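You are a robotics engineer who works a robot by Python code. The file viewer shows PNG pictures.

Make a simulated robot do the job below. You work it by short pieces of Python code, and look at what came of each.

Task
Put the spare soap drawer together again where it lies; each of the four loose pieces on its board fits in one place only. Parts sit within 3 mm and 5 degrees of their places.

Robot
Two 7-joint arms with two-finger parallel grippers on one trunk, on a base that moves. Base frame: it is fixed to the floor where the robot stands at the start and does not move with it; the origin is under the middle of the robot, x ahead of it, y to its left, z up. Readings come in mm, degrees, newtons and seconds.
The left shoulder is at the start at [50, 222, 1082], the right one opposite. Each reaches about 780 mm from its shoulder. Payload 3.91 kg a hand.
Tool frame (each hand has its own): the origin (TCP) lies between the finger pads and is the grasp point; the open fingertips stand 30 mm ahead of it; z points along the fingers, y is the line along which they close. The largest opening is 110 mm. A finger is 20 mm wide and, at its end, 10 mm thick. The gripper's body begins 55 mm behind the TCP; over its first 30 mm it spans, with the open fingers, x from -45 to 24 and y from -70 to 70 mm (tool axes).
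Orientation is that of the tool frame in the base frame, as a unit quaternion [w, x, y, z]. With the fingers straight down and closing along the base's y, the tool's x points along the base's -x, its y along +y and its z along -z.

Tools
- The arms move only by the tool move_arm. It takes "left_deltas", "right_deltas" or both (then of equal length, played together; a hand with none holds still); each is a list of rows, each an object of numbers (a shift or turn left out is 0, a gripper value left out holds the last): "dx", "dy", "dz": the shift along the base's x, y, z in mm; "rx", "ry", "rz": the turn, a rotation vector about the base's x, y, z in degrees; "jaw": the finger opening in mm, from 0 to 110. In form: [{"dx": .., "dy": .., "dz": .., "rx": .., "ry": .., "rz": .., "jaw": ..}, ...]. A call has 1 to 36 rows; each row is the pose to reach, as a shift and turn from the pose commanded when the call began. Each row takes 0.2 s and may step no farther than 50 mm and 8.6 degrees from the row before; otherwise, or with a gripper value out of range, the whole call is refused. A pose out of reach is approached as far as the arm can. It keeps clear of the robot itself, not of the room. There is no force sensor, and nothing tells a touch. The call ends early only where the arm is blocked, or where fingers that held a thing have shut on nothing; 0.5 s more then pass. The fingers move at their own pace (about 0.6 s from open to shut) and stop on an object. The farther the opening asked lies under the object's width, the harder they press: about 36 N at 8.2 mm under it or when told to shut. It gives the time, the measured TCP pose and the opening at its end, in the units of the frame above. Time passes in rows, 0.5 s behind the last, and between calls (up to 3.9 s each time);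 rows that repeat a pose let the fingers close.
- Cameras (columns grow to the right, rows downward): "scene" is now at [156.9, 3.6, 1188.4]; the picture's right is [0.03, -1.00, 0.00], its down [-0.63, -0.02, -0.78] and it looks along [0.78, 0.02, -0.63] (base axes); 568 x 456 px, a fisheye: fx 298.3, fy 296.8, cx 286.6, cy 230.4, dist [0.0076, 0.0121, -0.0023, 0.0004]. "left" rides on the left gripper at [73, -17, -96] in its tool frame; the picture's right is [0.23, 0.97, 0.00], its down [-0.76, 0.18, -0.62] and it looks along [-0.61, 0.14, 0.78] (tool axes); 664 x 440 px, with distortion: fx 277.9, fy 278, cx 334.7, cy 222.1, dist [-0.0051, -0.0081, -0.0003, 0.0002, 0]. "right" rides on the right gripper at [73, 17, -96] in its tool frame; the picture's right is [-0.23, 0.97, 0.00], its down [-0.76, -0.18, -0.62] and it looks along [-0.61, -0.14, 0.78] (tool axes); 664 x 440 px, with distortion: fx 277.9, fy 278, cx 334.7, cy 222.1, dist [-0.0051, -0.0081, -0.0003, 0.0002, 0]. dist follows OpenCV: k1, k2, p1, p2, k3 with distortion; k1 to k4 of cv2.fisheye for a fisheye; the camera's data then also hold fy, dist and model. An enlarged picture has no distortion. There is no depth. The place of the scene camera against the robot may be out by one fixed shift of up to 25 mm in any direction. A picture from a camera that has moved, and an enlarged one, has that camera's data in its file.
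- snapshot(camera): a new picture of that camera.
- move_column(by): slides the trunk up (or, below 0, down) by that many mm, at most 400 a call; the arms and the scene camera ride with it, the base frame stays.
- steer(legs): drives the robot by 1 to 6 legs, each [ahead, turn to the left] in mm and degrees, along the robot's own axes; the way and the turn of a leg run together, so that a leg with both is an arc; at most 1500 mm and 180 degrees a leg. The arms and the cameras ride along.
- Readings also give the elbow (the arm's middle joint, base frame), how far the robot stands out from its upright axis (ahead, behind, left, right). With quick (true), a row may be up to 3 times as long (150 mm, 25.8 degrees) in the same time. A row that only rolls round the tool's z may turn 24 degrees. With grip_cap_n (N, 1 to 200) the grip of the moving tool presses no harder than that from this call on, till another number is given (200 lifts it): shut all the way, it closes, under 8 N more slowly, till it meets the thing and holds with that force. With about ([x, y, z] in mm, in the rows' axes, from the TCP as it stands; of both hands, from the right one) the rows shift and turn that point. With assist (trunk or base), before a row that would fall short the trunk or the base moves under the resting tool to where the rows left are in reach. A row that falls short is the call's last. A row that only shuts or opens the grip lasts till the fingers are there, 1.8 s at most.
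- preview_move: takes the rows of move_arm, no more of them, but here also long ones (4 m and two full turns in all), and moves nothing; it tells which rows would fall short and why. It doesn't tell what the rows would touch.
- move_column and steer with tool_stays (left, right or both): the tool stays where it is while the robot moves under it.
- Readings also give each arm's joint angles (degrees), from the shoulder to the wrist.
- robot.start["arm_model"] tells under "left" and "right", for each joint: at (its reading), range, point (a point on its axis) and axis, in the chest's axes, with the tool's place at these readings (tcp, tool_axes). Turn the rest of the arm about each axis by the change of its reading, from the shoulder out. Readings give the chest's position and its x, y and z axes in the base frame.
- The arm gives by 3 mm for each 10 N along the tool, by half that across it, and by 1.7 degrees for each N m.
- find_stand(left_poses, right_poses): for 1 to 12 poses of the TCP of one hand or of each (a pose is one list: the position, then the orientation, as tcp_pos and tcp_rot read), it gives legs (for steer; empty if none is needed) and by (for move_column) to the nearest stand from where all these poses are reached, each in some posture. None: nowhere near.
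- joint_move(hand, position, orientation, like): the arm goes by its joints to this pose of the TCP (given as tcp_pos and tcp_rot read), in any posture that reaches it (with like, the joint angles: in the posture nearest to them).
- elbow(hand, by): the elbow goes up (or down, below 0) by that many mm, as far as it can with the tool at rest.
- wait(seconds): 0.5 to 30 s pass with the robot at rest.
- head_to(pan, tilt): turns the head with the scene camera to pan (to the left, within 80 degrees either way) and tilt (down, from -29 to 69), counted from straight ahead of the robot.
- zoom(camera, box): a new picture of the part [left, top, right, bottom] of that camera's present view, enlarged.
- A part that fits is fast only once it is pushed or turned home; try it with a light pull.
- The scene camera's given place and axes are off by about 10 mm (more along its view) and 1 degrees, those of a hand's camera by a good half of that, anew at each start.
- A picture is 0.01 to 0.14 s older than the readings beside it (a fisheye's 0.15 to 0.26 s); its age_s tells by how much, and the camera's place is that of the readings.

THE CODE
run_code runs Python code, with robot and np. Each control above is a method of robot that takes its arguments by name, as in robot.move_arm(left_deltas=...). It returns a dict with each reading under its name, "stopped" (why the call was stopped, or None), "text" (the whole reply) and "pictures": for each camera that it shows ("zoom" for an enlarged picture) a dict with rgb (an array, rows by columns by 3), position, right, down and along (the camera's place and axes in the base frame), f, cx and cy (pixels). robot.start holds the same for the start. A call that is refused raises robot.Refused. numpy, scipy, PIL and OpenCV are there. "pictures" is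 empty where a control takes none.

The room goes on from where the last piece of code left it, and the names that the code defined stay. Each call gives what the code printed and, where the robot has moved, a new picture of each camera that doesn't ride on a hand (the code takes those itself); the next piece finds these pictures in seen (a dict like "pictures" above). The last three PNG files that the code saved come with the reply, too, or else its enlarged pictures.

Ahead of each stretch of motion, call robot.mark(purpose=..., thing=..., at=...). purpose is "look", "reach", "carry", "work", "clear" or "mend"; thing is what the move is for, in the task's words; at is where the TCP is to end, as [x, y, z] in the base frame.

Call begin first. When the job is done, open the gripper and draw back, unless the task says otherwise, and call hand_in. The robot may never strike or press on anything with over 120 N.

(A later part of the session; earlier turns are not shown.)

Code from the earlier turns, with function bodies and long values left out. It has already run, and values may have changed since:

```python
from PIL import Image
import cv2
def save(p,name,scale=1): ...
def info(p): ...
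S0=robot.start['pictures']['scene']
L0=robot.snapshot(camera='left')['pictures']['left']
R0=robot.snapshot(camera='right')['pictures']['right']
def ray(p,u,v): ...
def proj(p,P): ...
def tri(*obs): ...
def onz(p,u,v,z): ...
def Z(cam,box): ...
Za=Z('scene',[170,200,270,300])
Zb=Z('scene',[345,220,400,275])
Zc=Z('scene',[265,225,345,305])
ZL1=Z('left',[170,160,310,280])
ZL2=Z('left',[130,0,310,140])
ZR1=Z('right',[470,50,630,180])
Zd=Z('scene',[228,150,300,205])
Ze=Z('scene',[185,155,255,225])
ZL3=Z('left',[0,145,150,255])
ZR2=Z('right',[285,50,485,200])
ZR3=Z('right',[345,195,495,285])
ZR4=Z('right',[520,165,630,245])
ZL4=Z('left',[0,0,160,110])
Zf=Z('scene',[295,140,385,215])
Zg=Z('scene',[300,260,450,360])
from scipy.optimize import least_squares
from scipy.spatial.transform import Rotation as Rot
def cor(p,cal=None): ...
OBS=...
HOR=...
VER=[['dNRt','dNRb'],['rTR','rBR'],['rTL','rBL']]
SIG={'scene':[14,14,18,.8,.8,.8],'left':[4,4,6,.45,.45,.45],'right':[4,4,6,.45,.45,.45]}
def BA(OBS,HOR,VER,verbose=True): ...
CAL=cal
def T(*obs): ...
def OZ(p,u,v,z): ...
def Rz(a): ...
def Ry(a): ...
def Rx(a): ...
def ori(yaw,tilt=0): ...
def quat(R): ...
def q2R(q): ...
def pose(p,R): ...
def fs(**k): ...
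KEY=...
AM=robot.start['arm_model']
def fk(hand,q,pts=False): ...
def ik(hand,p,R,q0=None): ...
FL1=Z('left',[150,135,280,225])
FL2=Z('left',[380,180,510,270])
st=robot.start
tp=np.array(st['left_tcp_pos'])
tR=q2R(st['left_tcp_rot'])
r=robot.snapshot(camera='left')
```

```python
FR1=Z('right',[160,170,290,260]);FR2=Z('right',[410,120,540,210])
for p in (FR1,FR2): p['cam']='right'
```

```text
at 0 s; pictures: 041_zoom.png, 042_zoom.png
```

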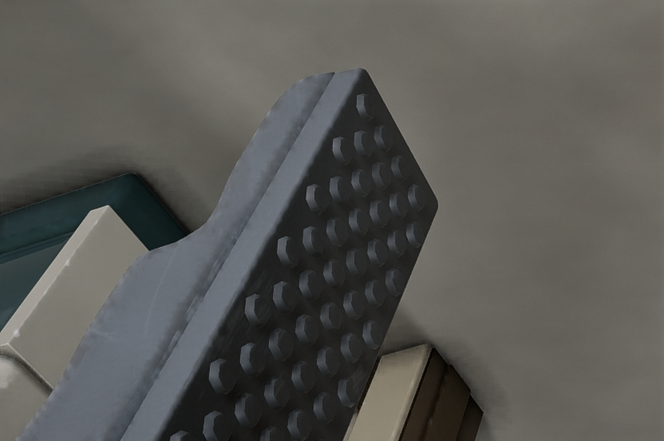

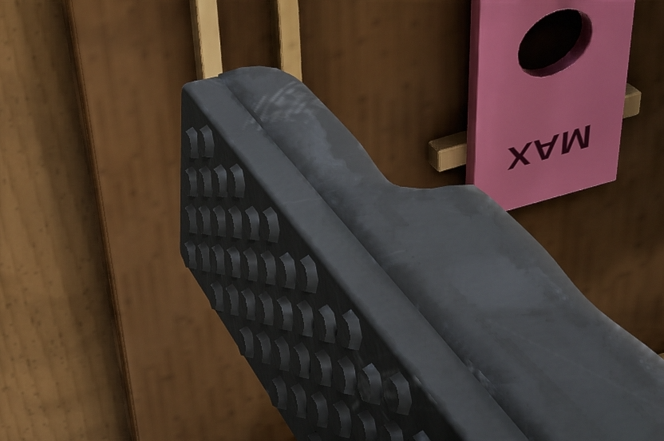

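```python
TP0={h:(np.array(st[h+'_tcp_pos']),q2R(st[h+'_tcp_rot'])) for h in('left','right')}
FING=[('left',FL1,1,-1,404,86),('left',FL1,-1,-1,404,247),('left',FL2,1,1,275,74),('left',FL2,-1,1,205,206),
('right',FR1,1,-1,365,67),('right',FR1,-1,-1,439,206),('right',FR2,1,1,182,84),('right',FR2,-1,1,180,256)]
# per-picture pose jitter: pictures with the same 'grp' share one small pose error
def cor(p,cal=None,jit=None):
    c=(cal or CAL)[p['cam']];j=(JIT if jit is None else jit).get(p.get('grp'))
    if j is not None: c=c+j
    Rm=np.stack([p['right'],p['down'],p['along']],1)
    q=dict(p);q['position']=p['position']+Rm@c[:3]
    q['right'],q['down'],q['along']=(Rm@Rot.from_rotvec(np.radians(c[3:])).as_matrix()).T
    return q
JIT={}
for p in [S0,Za,Zb,Zc,Zd,Ze,Zf,Zg]: p['grp']='s0'
for p in [L0,ZL1,ZL2,ZL3,ZL4]: p['grp']='l0'
for p in [R0,ZR1,ZR2,ZR3,ZR4]: p['grp']='r0'
JS=np.array([1,1,1,.12,.12,.12])
def BA(OBS,HOR,VER,verbose=True,show=None):
    names=[n for n in OBS];cams=['scene','left','right']
    grps=sorted({p['grp'] for n in names for p,u,v in OBS[n]});o=18+6*len(grps)
    x0=np.concatenate([CAL[c] for c in cams]+[JIT.get(g,np.zeros(6)) for g in grps]+[tri(*[(cor(p),u,v) for p,u,v in OBS[n]])[0] for n in names])
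    def un(x): return {c:x[6*i:6*i+6] for i,c in enumerate(cams)},{g:x[18+6*i:24+6*i] for i,g in enumerate(grps)},{n:x[o+3*i:o+3+3*i] for i,n in enumerate(names)}
    def res(x):
        cal,jit,P=un(x);r=[];cache={}
        for c in cams: r+=list(cal[c]/SIG[c])
        for g in grps: r+=list(jit[g]/JS)
        for h,p,sx,sy,u,v in FING:
            X=TP0[h][0]+TP0[h][1]@np.array([sx*9.8,sy*55.4,30]);r+=list((proj(cor(p,cal,jit),X)[0]-[u,v])/6)
        for n in names:
            for p,u,v in OBS[n]:
                if id(p) not in cache: cache[id(p)]=cor(p,cal,jit)
                r+=list((proj(cache[id(p)],P[n])[0]-[u,v])/1.2)
        for g in HOR:
            z=np.array([P[n][2] for n in g]);r+=list((z-z.mean())/.3)
        for a,b in VER: r+=list((P[a]-P[b])[:2]/.5)
        return np.array(r)
    s=least_squares(res,x0,loss='soft_l1')
    cal,jit,P=un(s.x);sd=np.sqrt(np.diag(np.linalg.inv(s.jac.T@s.jac)));cs,_,Ps=un(sd)
    if verbose:
        print('cost',s.cost)
        for c in cams: print(c,cal[c].round(2),cs[c].round(2))
        for g in grps: print(g,jit[g].round(2))
        for n in names:
            if show is None or n in show: print(n,P[n].round(1),Ps[n].round(1),[ (proj(cor(p,cal,jit),P[n])[0]-[u,v]).round(1).tolist() for p,u,v in OBS[n]])
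    return cal,jit,P
CAL,JIT,P=BA(OBS,HOR,VER)
```

```text
cost 12.36431078598728
scene [-7.13 10.9   8.48 -0.03 -0.5   1.2 ] [1.95 2.27 1.9  0.25 0.22 0.2 ]
left [-0.49 -0.67 -8.01  0.5   0.52  0.01] [0.87 1.03 0.88 0.36 0.28 0.19]
right [-1.55  3.73 -4.16 -0.24 -0.34  0.26] [0.69 0.84 0.83 0.29 0.22 0.17]
l0 [ 0.06 -0.2  -0.02  0.03  0.03  0.  ]
r0 [-0.01  0.25 -0.   -0.02 -0.02  0.02]
s0 [-0.03  0.04  0.02 -0.   -0.01  0.02]
cFL [565.4 127.7 826.7] [2.4 1.2 2.7] [[0.1, 0.1], [0.6, 0.1], [-0.6, -0.2]]
cFR [570.2  84.7 826.5] [2.5 1.1 2.7] [[-0.4, -1.4], [-0.3, -0.7]]
cNL [442.5 115.  826.7] [1.8 1.2 2.7] [[-0.6, 0.3], [-0.7, 0.3]]
cNR [446.4  71.2 826.7] [1.8 1.1 2.7] [[-0.1, 0.3], [-0.0, 0.3]]
hole [513.  100.5 826.6] [2.1 1.1 2.7] [[-0.7, -0.1], [-0.8, 0.2], [-0.1, -0.2]]
teal [547.  189.4 879.1] [2.  1.2 2.4] [[0.6, 0.2], [0.2, -0.1], [0.4, 0.3]]
peg [437.4 178.5 825.9] [2.  1.4 2.9] [[0.1, 0.1], [0.2, 0.1]]
tube [ 527.  -120.9  867.9] [2.5 1.4 3.2] [[0.0, 0.0], [0.1, 0.0]]
lrN [444.2  19.4 819.8] [1.9 1.1 2.9] [[0.2, -0.3], [0.2, -0.6]]
lrF [583.9  33.8 819.9] [2.7 1.1 2.9] [[0.4, -0.1], [-0.0, -0.0], [0.9, -0.2]]
srN [466.5  -1.6 819.8] [2.  1.1 2.9] [[0.3, -0.0], [0.7, 0.0]]
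srF [566.3   8.7 819.9] [2.6 1.1 2.9] [[0.2, 0.1], [0.2, 0.0]]
dNLt [657.5 216.4 861.6] [3.  1.6 2.8] [[-0.3, 0.3], [-0.8, 0.2], [0.2, 0.2]]
dNRt [677.1  16.9 861.7] [3.2 1.2 2.8] [[0.2, 1.1], [0.0, 0.1], [0.2, 0.6]]
dNRb [677.1  16.9 811.8] [3.3 1.3 3.1] [[-0.4, -0.3], [-0.6, -0.4], [-0.1, 0.2]]
pNb [647.9 219.7 811.8] [3.1 1.6 3.1] [[0.2, -0.3], [-0.1, -0.4], [0.2, 0.1]]
w1L [707.5 221.8 861.6] [3.5 1.7 2.8] [[-0.2, -0.4], [-0.2, -0.3]]
w2L [755.3 226.7 861.6] [4.  1.8 2.8] [[-0.3, -0.3], [-0.4, -0.2]]
w3L [804.4 231.8 861.7] [4.7 2.  2.9] [[0.3, 0.8], [0.3, 0.6]]
rTR [ 742.6 -120.7  832.6] [4.2 1.8 3.5] [[-0.3, 0.5], [-1.6, 0.3]]
rBR [ 742.5 -121.1  809.3] [4.3 1.8 3.6] [[-0.6, 0.1], [0.1, 0.3], [-0.0, -0.0]]
rTL [808.5 -45.8 832.8] [4.9 1.7 3.4] [[0.9, 0.1], [0.9, -0.1]]
rBL [808.5 -45.8 809.3] [4.9 1.7 3.6] [[0.3, -1.3], [0.5, -0.9]]
at 0 s; pictures: none, as the robot has not moved
```

```python
robot.mark(purpose='reach',thing='loose pieces of the soap drawer',at=[690,-50,1181])
r=robot.move_column(by=90);print(r['stopped'])
r=robot.steer(legs=[[120,-30]]);print(r['text'])
r=robot.head_to(pan=46,tilt=47);print(r['text']);ST=r
def snap(cam,grp):
    p=robot.snapshot(camera=cam)['pictures'][cam];p['cam']=cam;p['grp']=grp;return p
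def Z(cam,box,grp=None):
    p=robot.zoom(camera=cam,box=[int(b) for b in box])['pictures']['zoom'];p['cam']=cam;p['grp']=grp;return p
L1=snap('left','l1');S1=snap('scene','s1');save(L1,'l1.png',1.5)
```

```text
None
t: 3.8
left_tcp_pos: [689.1, -39.4, 1181.0]
left_tcp_rot: [0.001, 0.252, 0.968, 0.001]
left_width: 110.1
left_joint angles: [109.4, 40.0, -82.5, 70.3, -82.0, 113.6, -146.9]
left_elbow: [548.5, 183.8, 1254.3]
right_tcp_pos: [367.7, -341.3, 1222.9]
right_tcp_rot: [0.0, 0.252, 0.968, 0.0]
right_width: 109.9
right_joint angles: [115.3, 36.6, -75.0, 98.5, -63.0, 115.1, -109.2]
right_elbow: [162.2, -498.0, 1279.8]
trunk travel left (down, up): [-413.0, 69.0]
robot x, y, heading: [108.8, -31.4, -29.4]
stands out: [555.0, 293.0, 462.0, 452.0]
chest position: [112.9, -30.2, 1171.7]
chest axes: [[0.8725, -0.4886, -0.0001], [0.4886, 0.8725, 0.0002], [0.0, -0.0002, 1.0]]
head pan, tilt: [1.8, 38.8]
t: 5.3
left_tcp_pos: [689.3, -39.5, 1181.0]
left_tcp_rot: [0.001, 0.252, 0.968, 0.001]
left_width: 110.1
left_joint angles: [109.3, 40.0, -82.5, 70.3, -82.0, 113.6, -146.9]
left_elbow: [550.3, 185.6, 1251.0]
right_tcp_pos: [367.8, -341.2, 1223.0]
right_tcp_rot: [0.0, 0.252, 0.968, 0.0]
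right_width: 109.9
right_joint angles: [115.3, 36.6, -75.0, 98.5, -63.0, 115.1, -109.2]
right_elbow: [165.3, -498.5, 1284.3]
trunk travel left (down, up): [-413.0, 69.0]
robot x, y, heading: [109.0, -31.4, -29.4]
stands out: [555.0, 293.0, 462.0, 451.0]
chest position: [113.1, -30.0, 1171.7]
chest axes: [[0.8723, -0.4889, 0.0], [0.4889, 0.8723, 0.0], [0.0, 0.0, 1.0]]
head pan, tilt: [46.0, 47.0]
at 5 s; pictures: scene, l1.png
```

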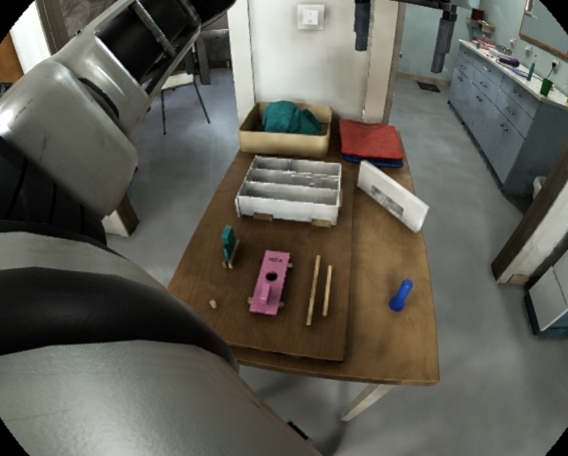

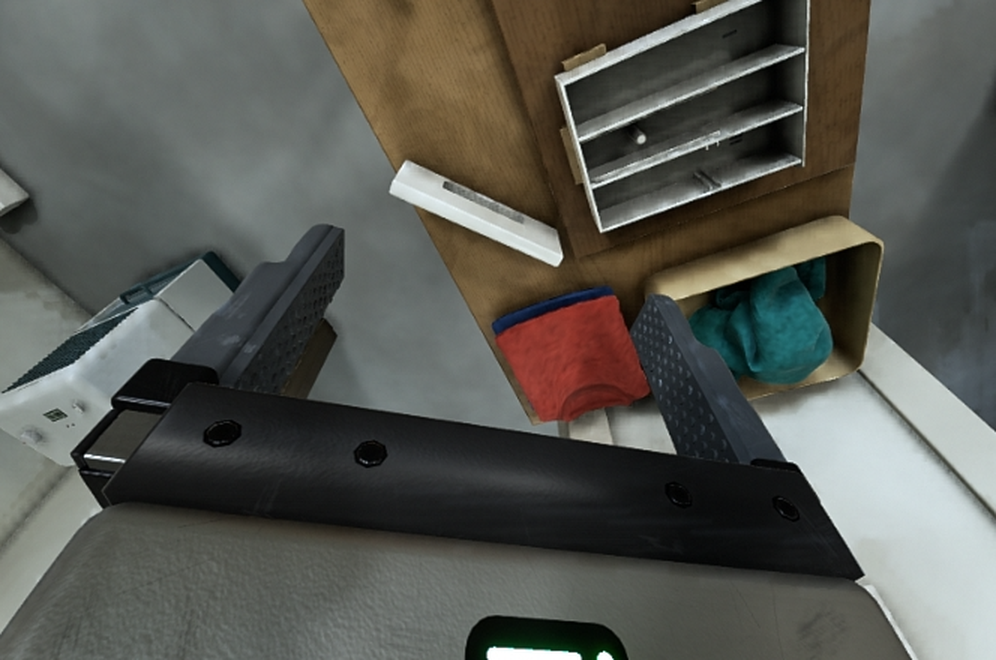

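```python
print(info(L1));print(info(S1))
A1=Z('left',[360,40,500,160],'l1');A2=Z('left',[440,0,580,135],'l1');A3=Z('left',[250,95,390,188],'l1')
```

```text
{'position': array([ 617.5,  -20.5, 1276.7]), 'right': array([ 0.2764,  0.961 , -0.0004]), 'down': array([ 0.7526, -0.2163,  0.6219]), 'along': array([ 0.5975, -0.1722, -0.7831]), 'f': 277.9, 'cx': 334.7, 'cy': 222.1, 'fy': 278.0, 'dist': array([-0.0051, -0.0081, -0.0003,  0.0002,  0.    ]), 'model': 'radial', 'age_s': 0.096, 'cam': 'left', 'grp': 'l1'}
{'position': array([ 250.2,  -18.2, 1261.9]), 'right': array([ 0.2877, -0.9577,  0.    ]), 'down': array([-0.7002, -0.2104, -0.6823]), 'along': array([ 0.6535,  0.1963, -0.7311]), 'f': 298.3, 'cx': 286.6, 'cy': 230.4, 'fy': 296.8, 'dist': array([ 0.0076,  0.0121, -0.0023,  0.0004]), 'model': 'fisheye', 'age_s': 0.215, 'cam': 'scene', 'grp': 's1'}
at 5 s; pictures: 049_zoom.png, 050_zoom.png, 051_zoom.png
```

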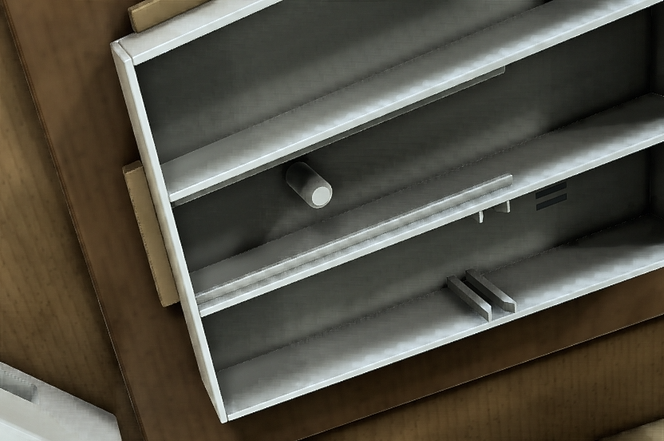

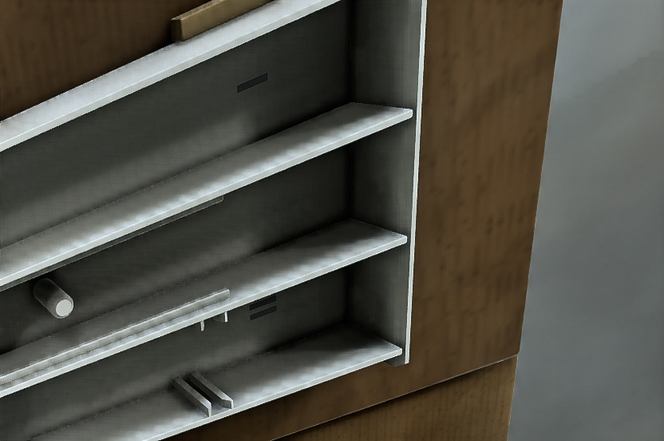

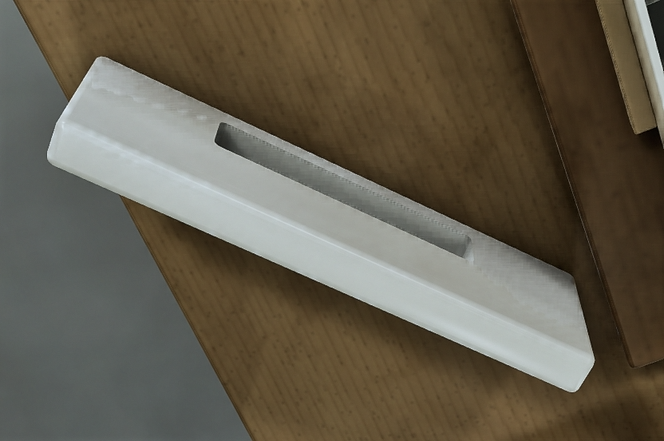

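```python
B1=Z('scene',[228,135,348,245],'s1');B2=Z('scene',[205,215,340,335],'s1');B3=Z('scene',[345,150,440,240],'s1')
```

```text
at 5 s; pictures: 052_zoom.png, 053_zoom.png, 054_zoom.png
```

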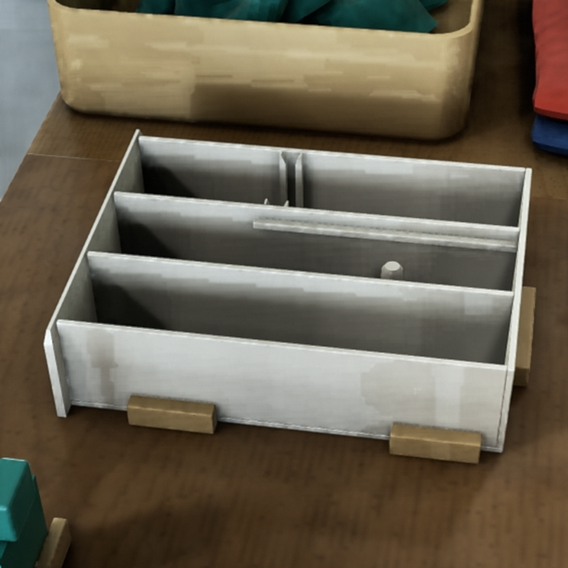

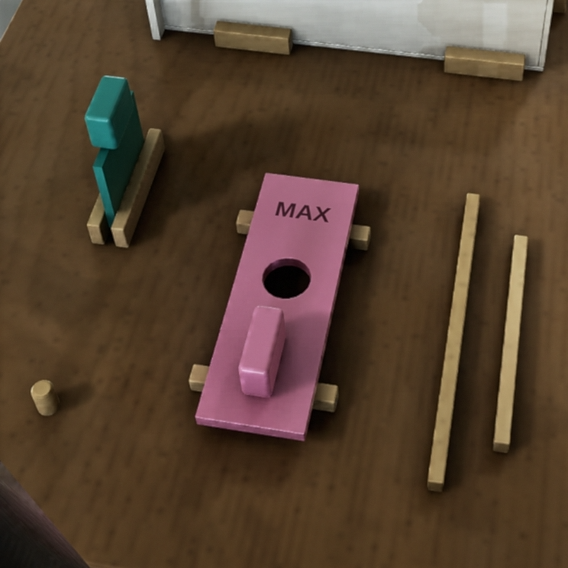

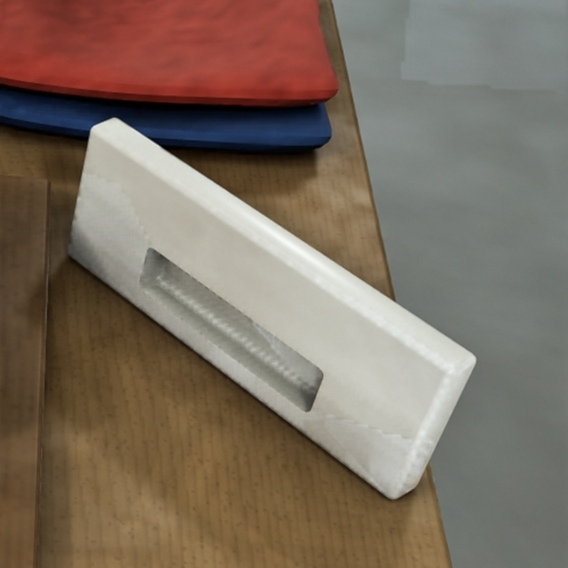

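```python
from PIL import ImageDraw
def sheet(items,name='sheet.png',h=20,s=5,cols=5):
    w=2*h*s;rows=(len(items)+cols-1)//cols
    out=Image.new('RGB',(cols*(w+4),rows*(w+4)))
    for i,(n,p,u,v) in enumerate(items):
        M=np.array([[s,0,w/2-u*s],[0,s,w/2-v*s]],float)
        c=cv2.warpAffine(p['rgb'],M,(w,w),flags=cv2.INTER_CUBIC).astype(float)
        lo,hi=np.percentile(c,1),np.percentile(c,99.5);c=np.clip((c-lo)/(hi-lo+1)*255,0,255).astype(np.uint8)
        im=Image.fromarray(c);d=ImageDraw.Draw(im)
        for a,b in((-14,-4),(4,14)):
            d.line([w/2+a,w/2,w/2+b,w/2],fill='red');d.line([w/2,w/2+a,w/2,w/2+b],fill='red')
        d.text((2,2),f'{n} {u:.0f},{v:.0f}',fill='yellow')
        out.paste(im,((i%cols)*(w+4),(i//cols)*(w+4)))
    out.save(name)
NEW=[('dNRt',A1,120,66),('dNRb',A1,110,42),('dFRt',A1,221,422),('post',A1,321,196),('ledge',A1,512,175),
('w1L',A2,412,110),('w2L',A2,407,237),('w3L',A2,402,349),('post',A2,63,308),('bFL',A2,518,355),
('rTR',A3,213,143),('rBR',A3,221,120),('rTL',A3,466,259),('rBL',A3,471,236),('dFRt',B1,531,168),
('dNRt',B1,514,370),('dNRb',B1,504,452),('dNLt',B1,57,322),('w1L',B1,88,254),('w2L',B1,114,194),('w3L',B1,139,138),('post',B1,393,266),('pNb',B1,57,416),('ledge',B1,253,223),
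('cFL',B2,266,173),('cFR',B2,358,184),('cNL',B2,195,417),('cNR',B2,305,433),('hole',B2,286,278),('teal',B2,107,97),('peg',B2,41,388),('lrN',B2,435,482),('lrF',B2,473,194),('srN',B2,502,444),('srF',B2,521,236),
('rTR',B3,325,370),('rBR',B3,308,414),('rTL',B3,149,245),('rBL',B3,139,286),('dFRt',Zd,456,151)]
sheet(NEW[:20],'s1.png');sheet(NEW[20:],'s2.png')
```

```text
at 5 s; pictures: s1.png, s2.png
```

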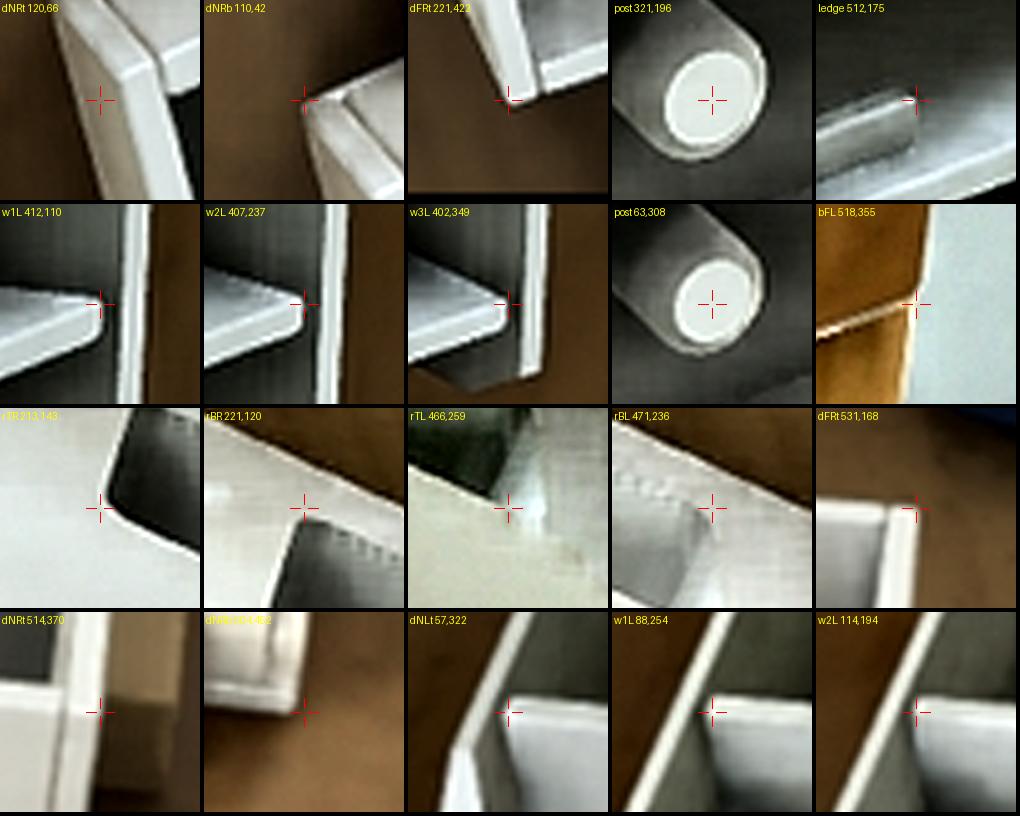

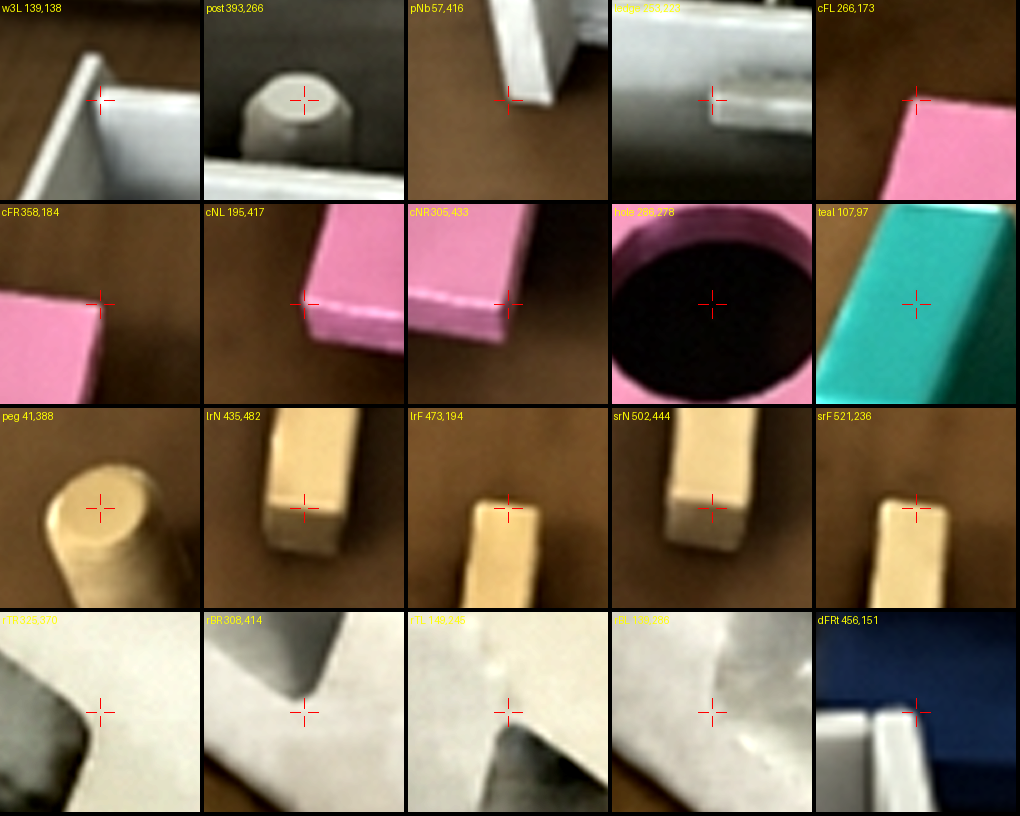

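```python
NEW[0]=('dNRt',A1,123.5,60);NEW[16]=('dNRb',B1,502,452)
for n,p,u,v in NEW:
    if n!='bFL': OBS.setdefault(n,[]).append((p,u,v))
OBS['post'].append((Zd,284,294));OBS['ledge']+=[(Ze,391,182),(ZL1,289,291)]
HOR[2].append('dFRt')
W0=np.zeros(3)
def cor(p,cal=None,jit=None,w=None):
    c=(cal or CAL)[p['cam']];j=(JIT if jit is None else jit).get(p.get('grp'))
    if j is not None: c=c+j
    Rm=np.stack([p['right'],p['down'],p['along']],1);pos=p['position']
    if p.get('grp') in('s0','l0','r0'):
        w=W0 if w is None else w;Rw=Rz(w[2]);Rm=Rw@Rm;pos=Rw@pos+[w[0],w[1],0]
    q=dict(p);q['position']=pos+Rm@c[:3]
    q['right'],q['down'],q['along']=(Rm@Rot.from_rotvec(np.radians(c[3:])).as_matrix()).T
    return q
def BA(OBS,HOR,VER,show=None):
    global CAL,JIT,W0,P
    names=[n for n in OBS if len({p['grp'] for p,u,v in OBS[n]})>1];cams=['scene','left','right']
    grps=sorted({p['grp'] for n in names for p,u,v in OBS[n]});o=21+6*len(grps)
    x0=np.concatenate([CAL[c] for c in cams]+[W0]+[JIT.get(g,np.zeros(6)) for g in grps]+[tri(*[(cor(p),u,v) for p,u,v in OBS[n]])[0] for n in names])
    pics={}
    for i,n in enumerate(names):
        for p,u,v in OBS[n]: pics.setdefault(id(p),(p,[],[]));pics[id(p)][1].append(i);pics[id(p)][2].append([u,v])
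    def un(x): return {c:x[6*i:6*i+6] for i,c in enumerate(cams)},x[18:21],{g:x[21+6*i:27+6*i] for i,g in enumerate(grps)},{n:x[o+3*i:o+3+3*i] for i,n in enumerate(names)}
    def res(x):
        cal,w,jit,P=un(x);r=list(w/[5,5,.7]);X=x[o:].reshape(-1,3)
        for c in cams: r+=list(cal[c]/SIG[c])
        for g in grps: r+=list(jit[g]/(JS*(3 if g[0]=='s' else 1)))
        for h,p,sx,sy,u,v in FING:
            r+=list((proj(cor(p,cal,jit),TP0[h][0]+TP0[h][1]@np.array([sx*9.8,sy*55.4,30]))[0]-[u,v])/6)
        for p,ii,uv in pics.values(): r+=list(((proj(cor(p,cal,jit,w),X[ii])-uv)/1.2).ravel())
        for g in HOR:
            z=np.array([P[n][2] for n in g if n in P]);r+=list((z-z.mean())/.3)
        for a,b in VER: r+=list((P[a]-P[b])[:2]/.5)
        return np.array(r)
    s=least_squares(res,x0,loss='soft_l1',max_nfev=40)
    CAL,W0,JIT,P=un(s.x);sd=np.sqrt(np.diag(np.linalg.inv(s.jac.T@s.jac)));cs,ws,_,Ps=un(sd)
    print('cost',round(s.cost,1),'W0',W0.round(2),ws.round(2))
    for c in cams: print(c,CAL[c].round(2),cs[c].round(2))
    for g in grps: print(g,JIT[g].round(2))
    for n in names:
        e=[(proj(cor(p),P[n])[0]-[u,v]).round(1).tolist() for p,u,v in OBS[n]]
        if show is None or n in show or np.abs(e).max()>2.5: print(n,P[n].round(1),Ps[n].round(1),e if np.abs(e).max()>1.5 else '')
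BA(OBS,HOR,VER)
```

```text
cost 27.1 W0 [-0.75 -0.83  0.12] [1.96 2.35 0.18]
scene [-7.18 11.28  9.    0.09 -0.46  1.16] [2.7  2.87 2.57 0.3  0.3  0.3 ]
left [-0.3  -0.8  -8.06  0.45  0.46 -0.  ] [0.65 0.78 0.86 0.26 0.2  0.17]
right [-1.57  3.68 -4.16 -0.25 -0.33  0.26] [0.67 0.72 0.79 0.23 0.21 0.17]
l0 [-0.01 -0.43  0.18  0.03  0.04  0.  ]
l1 [ 0.04  0.19 -0.22 -0.   -0.01 -0.  ]
r0 [ 0.03  0.25  0.   -0.02 -0.02  0.02]
s0 [-0.34 -0.29 -0.59 -0.09 -0.01  0.04]
s1 [ 0.05  0.71  0.83  0.11 -0.07  0.1 ]
cFL [564.4 128.  827. ] [1.9 1.7 2.3] 
cFR [569.2  85.  826.8] [1.9 1.6 2.3] 
cNL [441.3 115.  826.9] [1.8 1.8 2.3] 
cNR [445.7  71.4 826.9] [1.8 1.7 2.3] 
hole [512.  100.8 826.8] [1.8 1.6 2.3] 
teal [545.8 189.6 879.4] [1.8 1.8 2.1] 
peg [436.5 178.8 825.9] [2.  2.  2.5] 
tube [ 526.4 -120.5  868.3] [2.3 1.6 2.7] 
lrN [443.4  19.6 820.1] [1.8 1.6 2.4] 
lrF [582.9  34.2 820.2] [1.9 1.5 2.4] 
srN [465.6  -1.5 820.2] [1.8 1.6 2.4] 
srF [565.4   9.  820.2] [1.9 1.5 2.4] 
dNLt [656.1 216.9 861.9] [2.  1.9 2.3] 
dNRt [676.2  17.5 862.1] [2.  1.5 2.3] 
dNRb [676.1  17.6 812.3] [2.1 1.5 2.6] 
pNb [646.4 220.1 812.3] [2.1 2.  2.6] 
w1L [705.7 222.2 861.9] [2.2 2.  2.3] 
w2L [753.8 227.3 861.9] [2.4 2.1 2.3] 
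w3L [803.1 232.5 862. ] [2.7 2.2 2.3] 
rTR [ 742.  -119.9  833.3] [2.5 1.7 2.6] [[-0.3, 0.0], [-2.0, 0.8], [0.5, -0.2], [-0.1, 1.4]]
rBR [ 741.8 -120.1  809.9] [2.6 1.7 2.7] 
rTL [807.3 -45.1 833.4] [2.8 1.7 2.6] [[1.3, 0.2], [0.3, -0.5], [6.4, 1.4], [-0.0, 0.4]]
rBL [807.6 -45.  809.9] [2.9 1.7 2.7] [[0.2, -1.7], [0.4, -0.5], [-1.0, -0.5], [-0.4, 0.3]]
dFRt [825.7  33.2 861.9] [2.7 1.7 2.3] 
post [745.5  85.2 851.6] [2.3 1.7 2.4] 
ledge [756.9 156.9 855.9] [2.4 1.9 2.4]
at 5 s; pictures: none, as the robot has not moved
```

```python
OBS['rTL']=[o for o in OBS['rTL'] if o[0] is not A3]
YAW=5.9;O=P['dNRb'].copy()
def D(X): return (Rz(-YAW)@(np.array(X)-O)).round(1)
def Wd(x): return O+Rz(YAW)@np.array(x,float)
for n in ['dNRt','dFRt','dNLt','w1L','w2L','w3L','pNb','post','ledge','cFL','cFR','cNL','cNR','hole','teal','peg','lrN','lrF','srN','srF']: print(n,D(P[n]))
print('far rib tips',D(OZ(A1,491,320,862)),D(OZ(A1,490,309,862)),D(OZ(A1,516,311,862)),D(OZ(A1,515,303,862)))
print('near rib tips',D(OZ(A1,482,222,862)),D(OZ(A1,508,212,862)))
print('far rib bottom',D(OZ(A1,445,279,814)),D(OZ(A1,453,276,814)),D(OZ(A1,464,272,814)),D(OZ(A1,472,269,814)))
print('plate far top',D(T((A2,409,363),(B1,136,129),(Ze,181,93),(ZL1,455,408))[0]))
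print('plate near top',T((B1,44,346),(Ze,98,371),(ZR4,425,182)),D(T((B1,44,346),(Ze,98,371),(ZR4,425,182))[0]),D(T((B1,46,329),(Ze,98,347),(ZR4,432,205))[0]))
print('cleat',[D(OZ(ZL1,u,v,820)) for u,v in[(478,161),(489,161),(487,269),(475,269)]])
print('div plate near top',D(T((Za,138,213),(ZR1,490,279),(ZL2,455,296))[0]),D(T((Za,150,213),(ZR1,480,282),(ZL2,444,296))[0]))
print('div plate far top',D(T((ZR1,467,371),(ZL2,458,420))[0]),D(T((ZR1,458,376),(ZL2,448,419))[0]))
print('div knob',D(T((Za,117,150),(ZR1,530,316),(ZL2,454,341))[0]),D(T((Za,155,149),(ZR1,500,327),(ZL2,422,341))[0]),D(T((Za,131,101),(ZR1,513,369),(ZL2,458,413))[0]),D(T((Za,166,100),(ZR1,486,378),(ZL2,426,411))[0]))
print('tube flange', T((Zb,258,385),(ZR2,295,330)))
def dia(p,a,b,X): 
    o,d1=ray(cor(p),*a);o,d2=ray(cor(p),*b);return np.linalg.norm(X-o)*np.linalg.norm(d1-d2)
print('tube dia',dia(Zb,(247,250),(327,268),np.array([526,-120,845])),'flange',dia(Zb,(198,378),(318,402),np.array([526,-120,804])),'hole',dia(Za,(393,320),(459,320),P['hole']),'post',dia(B1,(381,274),(403,274),P['post']))
print('panel',T((Zf,450,466),(ZL3,160,53),(ZR3,106,227),(A3,99,55),(B3,394,501)))
print('panel top',T((A3,46,161),(B3,478,358),(Zf,500,286)),T((A3,575,394),(B3,116,116),(Zf,82,143)),T((A3,596,360),(B3,91,127),(Zf,61,155)),T((A3,573,274),(B3,67,255),(Zf,57,309)))
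```

```text
dNRt [ 0.  -0.  49.8]
dFRt [150.4   0.1  49.6]
dNLt [  0.5 200.3  49.6]
w1L [ 50.5 200.5  49.6]
w2L [ 98.8 200.7  49.6]
w3L [148.4 200.8  49.7]
pNb [ -8.7 204.5  -0. ]
post [75.9 60.2 39.4]
ledge [ 94.7 130.3  43.6]
cFL [-99.8 121.3  14.7]
cFR [-99.4  78.1  14.5]
cNL [-223.5  121.1   14.6]
cNR [-223.7   77.3   14.6]
hole [-154.7   99.7   14.5]
teal [-112.   184.5   67.1]
peg [-221.8  185.    13.6]
lrN [-231.3   25.9    7.8]
lrF [-91.   26.2   7.9]
srN [-211.4    2.7    7.9]
srF [-111.     2.9    7.9]
far rib tips [147.6 115.9  49.7] [142.6 115.9  49.7] [147.5 126.   49.7] [143.9 125.8  49.7]
near rib tips [105.7 115.7  49.7] [105.6 125.6  49.7]
far rib bottom [144.8 114.6   1.7] [144.8 118.1   1.7] [144.8 122.9   1.7] [144.7 126.4   1.7]
plate far top [156.4 204.   49.4]
plate near top (array([645. , 219. , 857.6]), [0.5, 0.2, 0.3]) [-10.3 203.6  45.3] [ -4.2 203.9  49.6]
cleat [array([ 40.1, 207. ,   7.7]), array([ 39.4, 211.8,   7.7]), array([102.3, 212.1,   7.7]), array([103.1, 206.3,   7.7])]
div plate near top [-134.3  186.6   48.5] [-134.1  182.9   48.3]
div plate far top [-89.2 187.   47.8] [-88.9 183.2  48.6]
div knob [-124.4  190.3   67.1] [-123.3  179.4   66.6] [-98.7 190.7  66.5] [-98.6 179.6  67.1]
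tube flange (array([ 527.9, -120.6,  802.6]), [0.7, 0.7])
tube dia 18.14536732818026 flange 28.501795942304856 hole 20.839784014604042 post 10.337867416961721
panel (array([ 711.7, -155.7,  798.9]), [0.4, 0.5, 0.7, 0.4, 0.7])
panel top (array([ 722.6, -165.1,  868.4]), [0.1, 0.5, 0.4]) (array([851.3, -20. , 867.9]), [0.1, 0.4, 0.4]) (array([840.1, -10.5, 867.7]), [0.2, 0.2, 0.2]) (array([839.9, -10.6, 796.2]), [0.1, 0.6, 0.5])
at 5 s; pictures: none, as the robot has not moved
```

```python
CMD=[np.array(ST['left_tcp_pos'],float),q2R(ST['left_tcp_rot'])];JAW=110.
def yaw_of(R): return np.degrees(np.arctan2(-R[1,0],-R[0,0]))
def plan(pts,R1=None,jaw=None,v=42,w=8.0,blend=40,turn=(0,1),start=None):
    p0,Ra=start or CMD;R1=Ra if R1 is None else R1
    W=[p0]+[np.array(p,float) for p in pts];C=[W[0]]
    for i in range(1,len(W)-1):
        a,b,c=W[i-1],W[i],W[i+1];la,lc=np.linalg.norm(a-b),np.linalg.norm(c-b)
        s=b+(a-b)/la*min(blend,la*.5);e=b+(c-b)/lc*min(blend,lc*.5)
        C+=list(np.linspace(C[-1],s,40)[1:]);C+=[(1-t)**2*s+2*t*(1-t)*b+t*t*e for t in np.linspace(0,1,40)[1:]]
    C+=list(np.linspace(C[-1],W[-1],40)[1:]);C=np.array(C)
    L=np.concatenate([[0],np.cumsum(np.linalg.norm(np.diff(C,axis=0),axis=1)+1e-9)])
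    u=np.linspace(0,1,600);X=np.stack([np.interp(u*L[-1],L,C[:,k]) for k in range(3)],1)
    rv=np.degrees(Rot.from_matrix(R1@Ra.T).as_rotvec())
    g=np.clip((u-turn[0])/(turn[1]-turn[0]),0,1)
    if turn!=(0,1): g=g*g*(3-2*g)
    dt=((L[-1]*np.diff(u)/v)**4+(np.linalg.norm(rv)*np.diff(g)/w)**4)**.25;tt=np.concatenate([[0],np.cumsum(dt)])
    n=1
    while True:
        k=np.arange(n);sp=np.minimum(1,np.minimum(k+.8,n-1-k+.6)/2.5)
        if sp.sum()>=tt[-1]: break
        n+=1
    uu=np.interp(np.cumsum(sp)/sp.sum()*tt[-1],tt,u);rows=[]
    for a in uu:
        d=np.array([np.interp(a,u,X[:,k]) for k in range(3)])-p0;r=rv*np.interp(a,u,g)
        row=dict(zip(('dx','dy','dz','rx','ry','rz'),[round(float(x),3) for x in (*d,*r)]))
        if jaw is not None: row['jaw']=round(float(JAW+(jaw-JAW)*min(1,a*1.5)),1) if abs(jaw-JAW)>25 else float(jaw)
        rows.append(row)
    return rows
def run(rows,**k):
    global ST,JAW
    r=robot.move_arm(left_deltas=rows,**k);ST=r;l=rows[-1]
    CMD[0]=CMD[0]+[l.get(a,0) for a in('dx','dy','dz')];CMD[1]=Rot.from_rotvec(np.radians([l.get(a,0) for a in('rx','ry','rz')])).as_matrix()@CMD[1]
    if 'jaw' in l: JAW=l['jaw']
    p=np.array(r['left_tcp_pos']);R=q2R(r['left_tcp_rot'])
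    print('t',r['t'],'stopped',r['stopped'],'tcp',p,'yaw',round(yaw_of(R),2),'err',(p-CMD[0]).round(1),np.degrees(Rot.from_matrix(R@CMD[1].T).as_rotvec()).round(2),'w',r['left_width'],'q',r['left_joint angles'],'chest',r['chest position'])
    return r
def tcp(): return np.array(ST['left_tcp_pos']),q2R(ST['left_tcp_rot'])
rows=plan([[526.5,-120.5,975],[526.5,-120.5,925]],ori(35),jaw=44)
print(len(rows));print(robot.preview_move(left_deltas=rows)['text'])
```

```text
12
every row is in reach
at 5 s; pictures: scene
```

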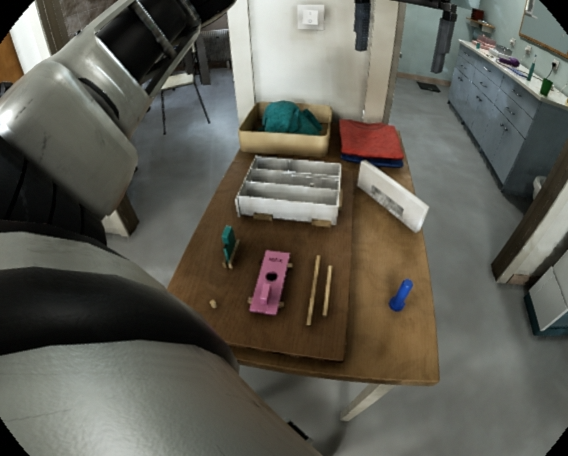

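```python
robot.mark(purpose='reach',thing='blue siphon tube (loose piece)',at=[526.5,-120.5,877])
run(rows)
L2=snap('left','l2');save(L2,'l2.png',1.5)
tp,tR=tcp();print(tR.T@(L2['position']-tp),proj(cor(L2),[P['tube'],[526.5,-120.5,803]]))
```

```text
t 8.1 stopped None tcp [ 525.2 -123.   922.8] yaw 34.8 err [-1.3 -2.5 -2.2] [-0.25  0.04 -0.2 ] w 44.1 q [94.6, 35.7, -106.7, 108.7, -90.9, 75.4, -43.4] chest [113.2, -30.1, 1172.0]
[ 72.17102955 -17.33124133 -95.82103405] [[334.36052235 172.08373994]
 [333.80065453 134.10058694]]
at 8 s; pictures: scene, l2.png
```

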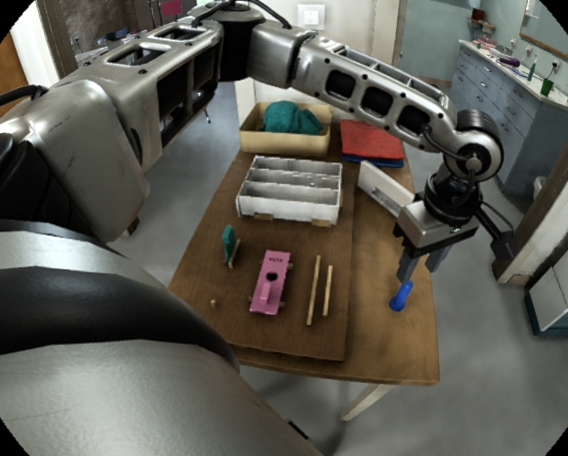

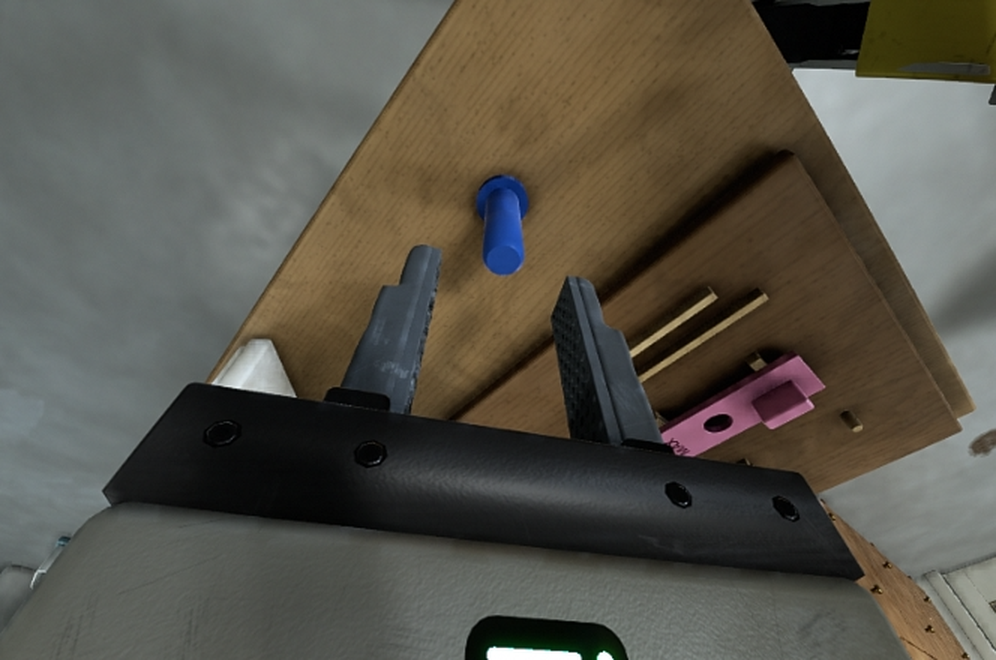

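```python
C1=Z('left',[255,105,415,225],'l2');C2=Z('left',[425,180,595,305],'l2');C3=Z('left',[120,205,230,280],'l2')
print(info(C1),L2['position'])
for n in ['tube']: print(n,proj(cor(C1),P[n]))
for n in ['cNL','cNR','hole','peg','lrN','srN']: print(n,proj(cor(C2),P[n]))
```

```text
{'position': array([ 475.9, -178. , 1018.9]), 'right': array([-0.743 ,  0.6693,  0.0006]), 'down': array([0.525 , 0.5824, 0.6207]), 'along': array([ 0.415 ,  0.4615, -0.784 ]), 'f': 1019.1, 'cx': 330.9, 'cy': 429.7, 'age_s': 0.092, 'cam': 'left', 'grp': 'l2'} [ 475.9 -178.  1018.9]
tube [[329.64840499 246.34679938]]
cNL [[472.4721768  273.15706704]]
cNR [[406.57822105 196.15535997]]
hole [[218.82978591 356.27370239]]
peg [[547.06508782 368.60867763]]
lrN [[331.46117701  57.67536017]]
srN [[211.07521486  55.00269754]]
at 8 s; pictures: 060_zoom.png, 061_zoom.png, 062_zoom.png
```

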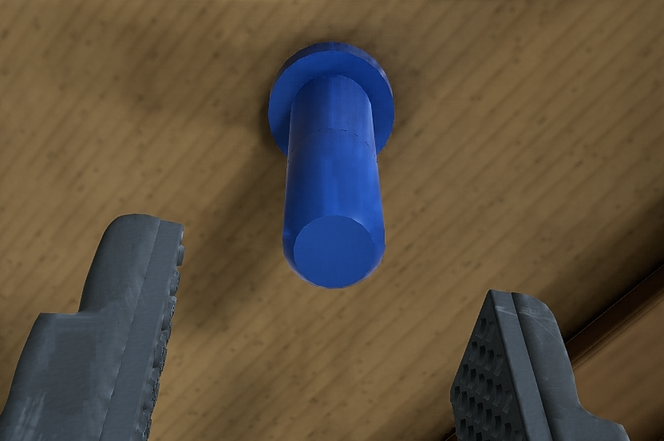

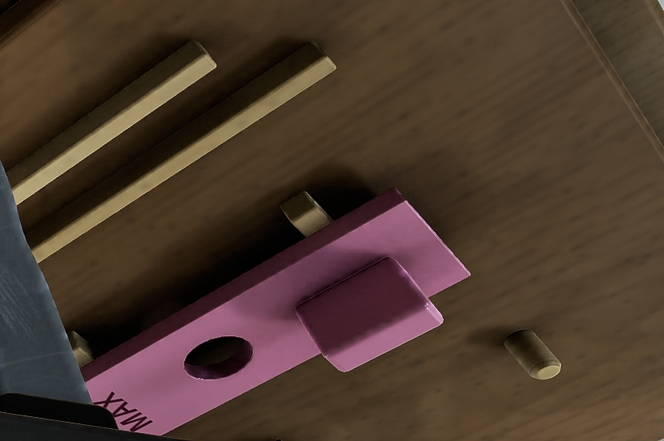

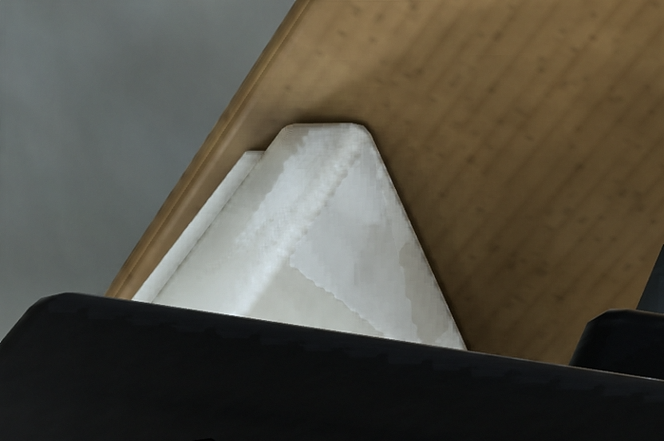

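```python
NEW=[('tube',C1,334,251.5),('cNL',C2,471,274),('cNR',C2,405,198),('hole',C2,218,357),('peg',C2,548,371),('lrN',C2,331,62),('srN',C2,211,60)]
for n,p,u,v in NEW: OBS.setdefault(n,[]).append((p,u,v))
sheet(NEW,'s1.png',h=45,s=2.5 and 2)
BA(OBS,HOR,VER,show=['tube','post','dNRb','cNL','hole','teal'])
print('flange',T((Zb,258,385),(ZR2,295,330),(C1,331,110)))
```

```text
cost 23.1 W0 [-0.57 -0.31  0.14] [1.49 1.98 0.15]
scene [-7.58 11.51  9.44  0.13 -0.47  1.17] [2.62 2.6  2.52 0.29 0.3  0.29]
left [-0.42 -0.87 -8.22  0.43  0.5   0.03] [0.59 0.6  0.83 0.18 0.17 0.16]
right [-1.58  3.67 -4.14 -0.26 -0.33  0.28] [0.66 0.67 0.79 0.21 0.2  0.17]
l0 [-0.05 -0.38  0.15  0.02  0.03 -0.01]
l1 [ 0.36  0.07 -0.09  0.01  0.    0.03]
l2 [-0.18 -0.13 -0.34  0.01 -0.   -0.02]
r0 [ 0.12  0.2   0.02 -0.02 -0.01  0.03]
s0 [-0.08 -0.27 -0.68 -0.1  -0.01  0.05]
s1 [-0.23  0.7   0.94  0.13 -0.08  0.09]
cNL [441.5 115.8 826.9] [1.3 1.5 1.6] 
hole [512.3 101.6 826.7] [1.3 1.4 1.6] 
teal [546.  190.4 879.5] [1.5 1.6 1.5] 
tube [ 526.5 -119.5  868.4] [1.1 1.  1.8] 
dNRb [676.4  18.4 812.4] [1.4 1.2 1.8] 
post [745.7  86.  851.8] [1.6 1.4 1.8] 
flange (array([ 526.8, -119.6,  803.8]), [0.4, 1.1, 0.8])
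at 8 s; pictures: s1.png
```

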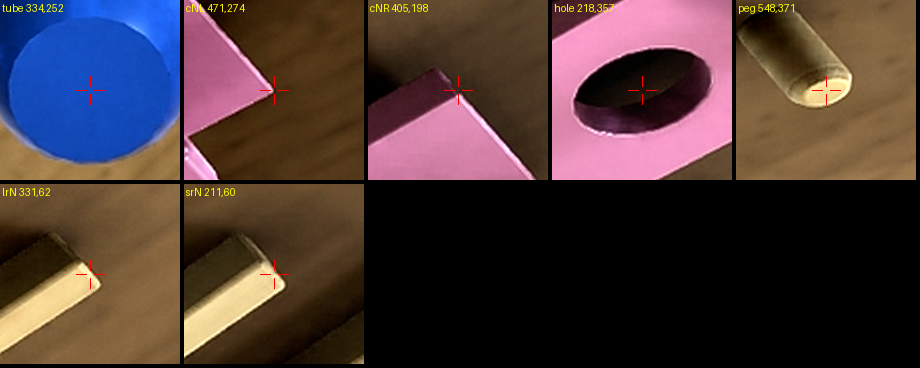

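```python
CMD[0],CMD[1]=tcp()
def hold(rows,jaw,n=1):
    l=dict(rows[-1]) if rows else {}
    l['jaw']=float(jaw);return rows+[dict(l) for _ in range(n)]
rows=hold(plan([[526.6,-119.5,879.4]],ori(35),v=22),0)
run(rows)
L3=snap('left','l3');save(L3,'l3.png',1.5)
C4=Z('left',[255,125,415,270],'l3');save(C4,'c4.png')
TG=tcp()
```

```text
t 9.8 stopped None tcp [ 527.5 -116.8  880.5] yaw 35.38 err [0.9 2.7 1.1] [-0.1   0.33  0.38] w 16.4 q [89.8, 35.6, -109.2, 107.0, -95.9, 71.5, -43.1] chest [113.1, -30.0, 1172.0]
at 10 s; pictures: scene, l3.png, c4.png
```

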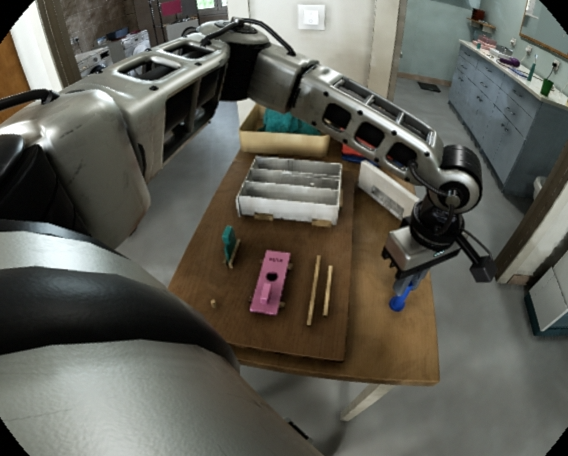

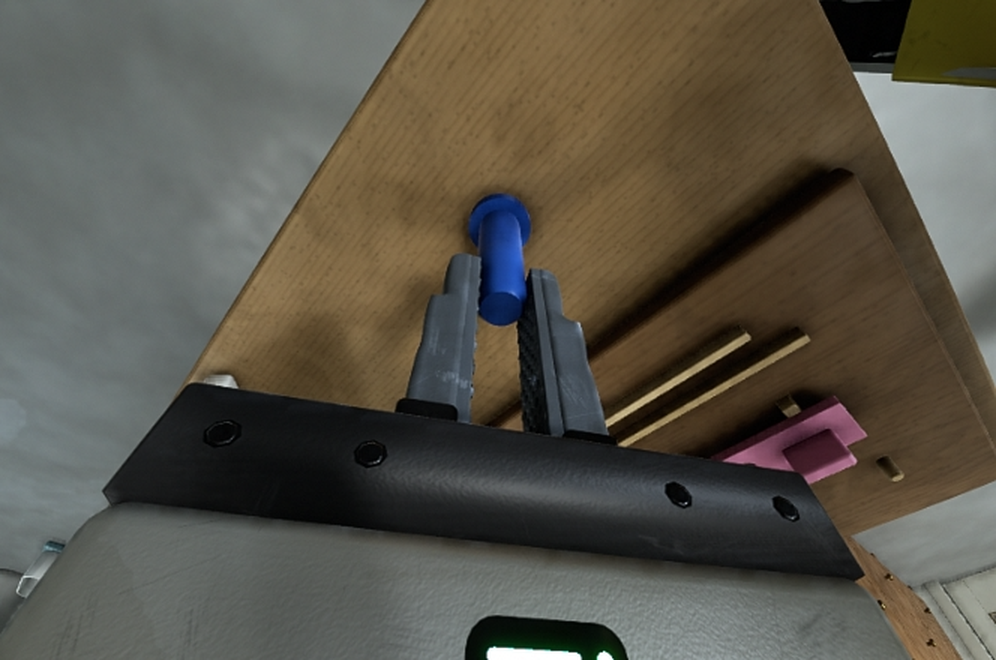

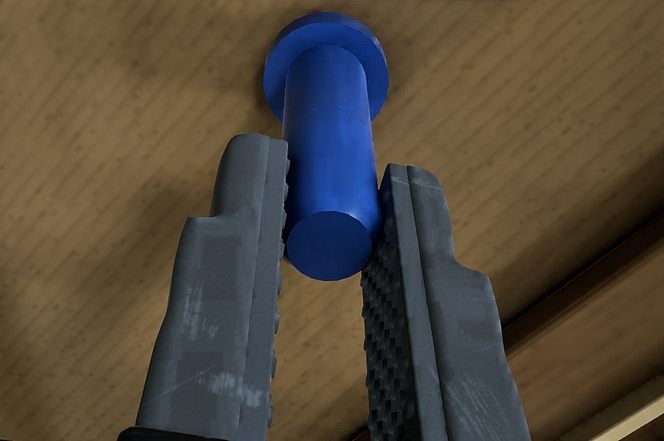

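```python
CMD[0],CMD[1]=tcp();O=P['dNRb'].copy()
# nominal mount of the left camera
_a=np.array([-0.6068,0.139,0.7826]);_r=np.array([0.2256,0.9743,0.])
def mount_axes():
    Rs=[]
    for p,R in ((L0,TP0['left'][1]),(L3,TG[1])): Rs.append(R.T@np.stack([p['right'],p['down'],p['along']],1))
    return Rs
for m in mount_axes(): print(m.T.round(4))
al=np.array([-0.607,0.1405,0.7822]);al/=np.linalg.norm(al);ri=np.array([al[1],-al[0],0]);ri/=np.linalg.norm(ri);do=np.cross(al,ri);print(ri,do,al)
def tool(p):
    q=dict(p);q['position']=np.array([72.7,-16.8,-95.6]);q['right'],q['down'],q['along']=ri,do,al;q['grp']=None;return cor(q)
def circ(c,r,R=np.eye(3),n=48):
    t=np.linspace(0,2*np.pi,n);return np.array(c)+(R@np.stack([r*np.cos(t),r*np.sin(t),0*t])).T
def overlay(p,lines,name,s=1.5,col='yellow',gain=1):
    im=Image.fromarray(np.clip(p['rgb'].astype(float)*gain,0,255).astype(np.uint8));im=im.resize((int(im.width*s),int(im.height*s)),Image.LANCZOS);d=ImageDraw.Draw(im)
    for l in lines:
        c=col
        if isinstance(l,tuple): l,c=l
        uv=(proj(p,l)+.5)*s-.5;d.line([tuple(x) for x in uv],fill=c)
    im.save(name)
def intool(p,u,v,ax,val):
    o,d=ray(tool(p),u,v);return (o+d*(val-o[ax])/d[ax]).round(1)
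print('top',intool(C4,329,245.5,2,12.1),'flange',intool(C4,326,80,2,76.5))
print('tips',intool(C4,288,141,2,30),intool(C4,387,163,2,30))
t0=P['tube']
overlay(cor(C1),[circ(t0,7),circ(t0-[0,0,64.5],14.2),circ(t0-[0,0,70],14.2)],'o1.png')
a=intool(C4,329,245.5,2,12.1);b=intool(C4,326,80,2,76.5);dv=(b-a)/np.linalg.norm(b-a)
overlay(tool(C4),[circ(a,7),circ(b,14.2),circ(a+dv*70,14.2)],'o2.png')
```

```text
[[ 0.2256  0.9743  0.002 ]
 [-0.7623  0.1777 -0.6225]
 [-0.6068  0.139   0.7826]]
[[ 0.2263  0.9741  0.002 ]
 [-0.7608  0.1781 -0.624 ]
 [-0.6082  0.1397  0.7814]]
[0.22550417 0.9742422  0.        ] [-0.76204231  0.17638706 -0.62304023] [-0.60699208  0.14049817  0.7821898 ]
top [ 1.7  0.1 12.1] flange [ 1.8 -0.3 76.5]
tips [ 9.4 -8.9 30. ] [ 9.1  9.  30. ]
at 10 s; pictures: o1.png, o2.png
```

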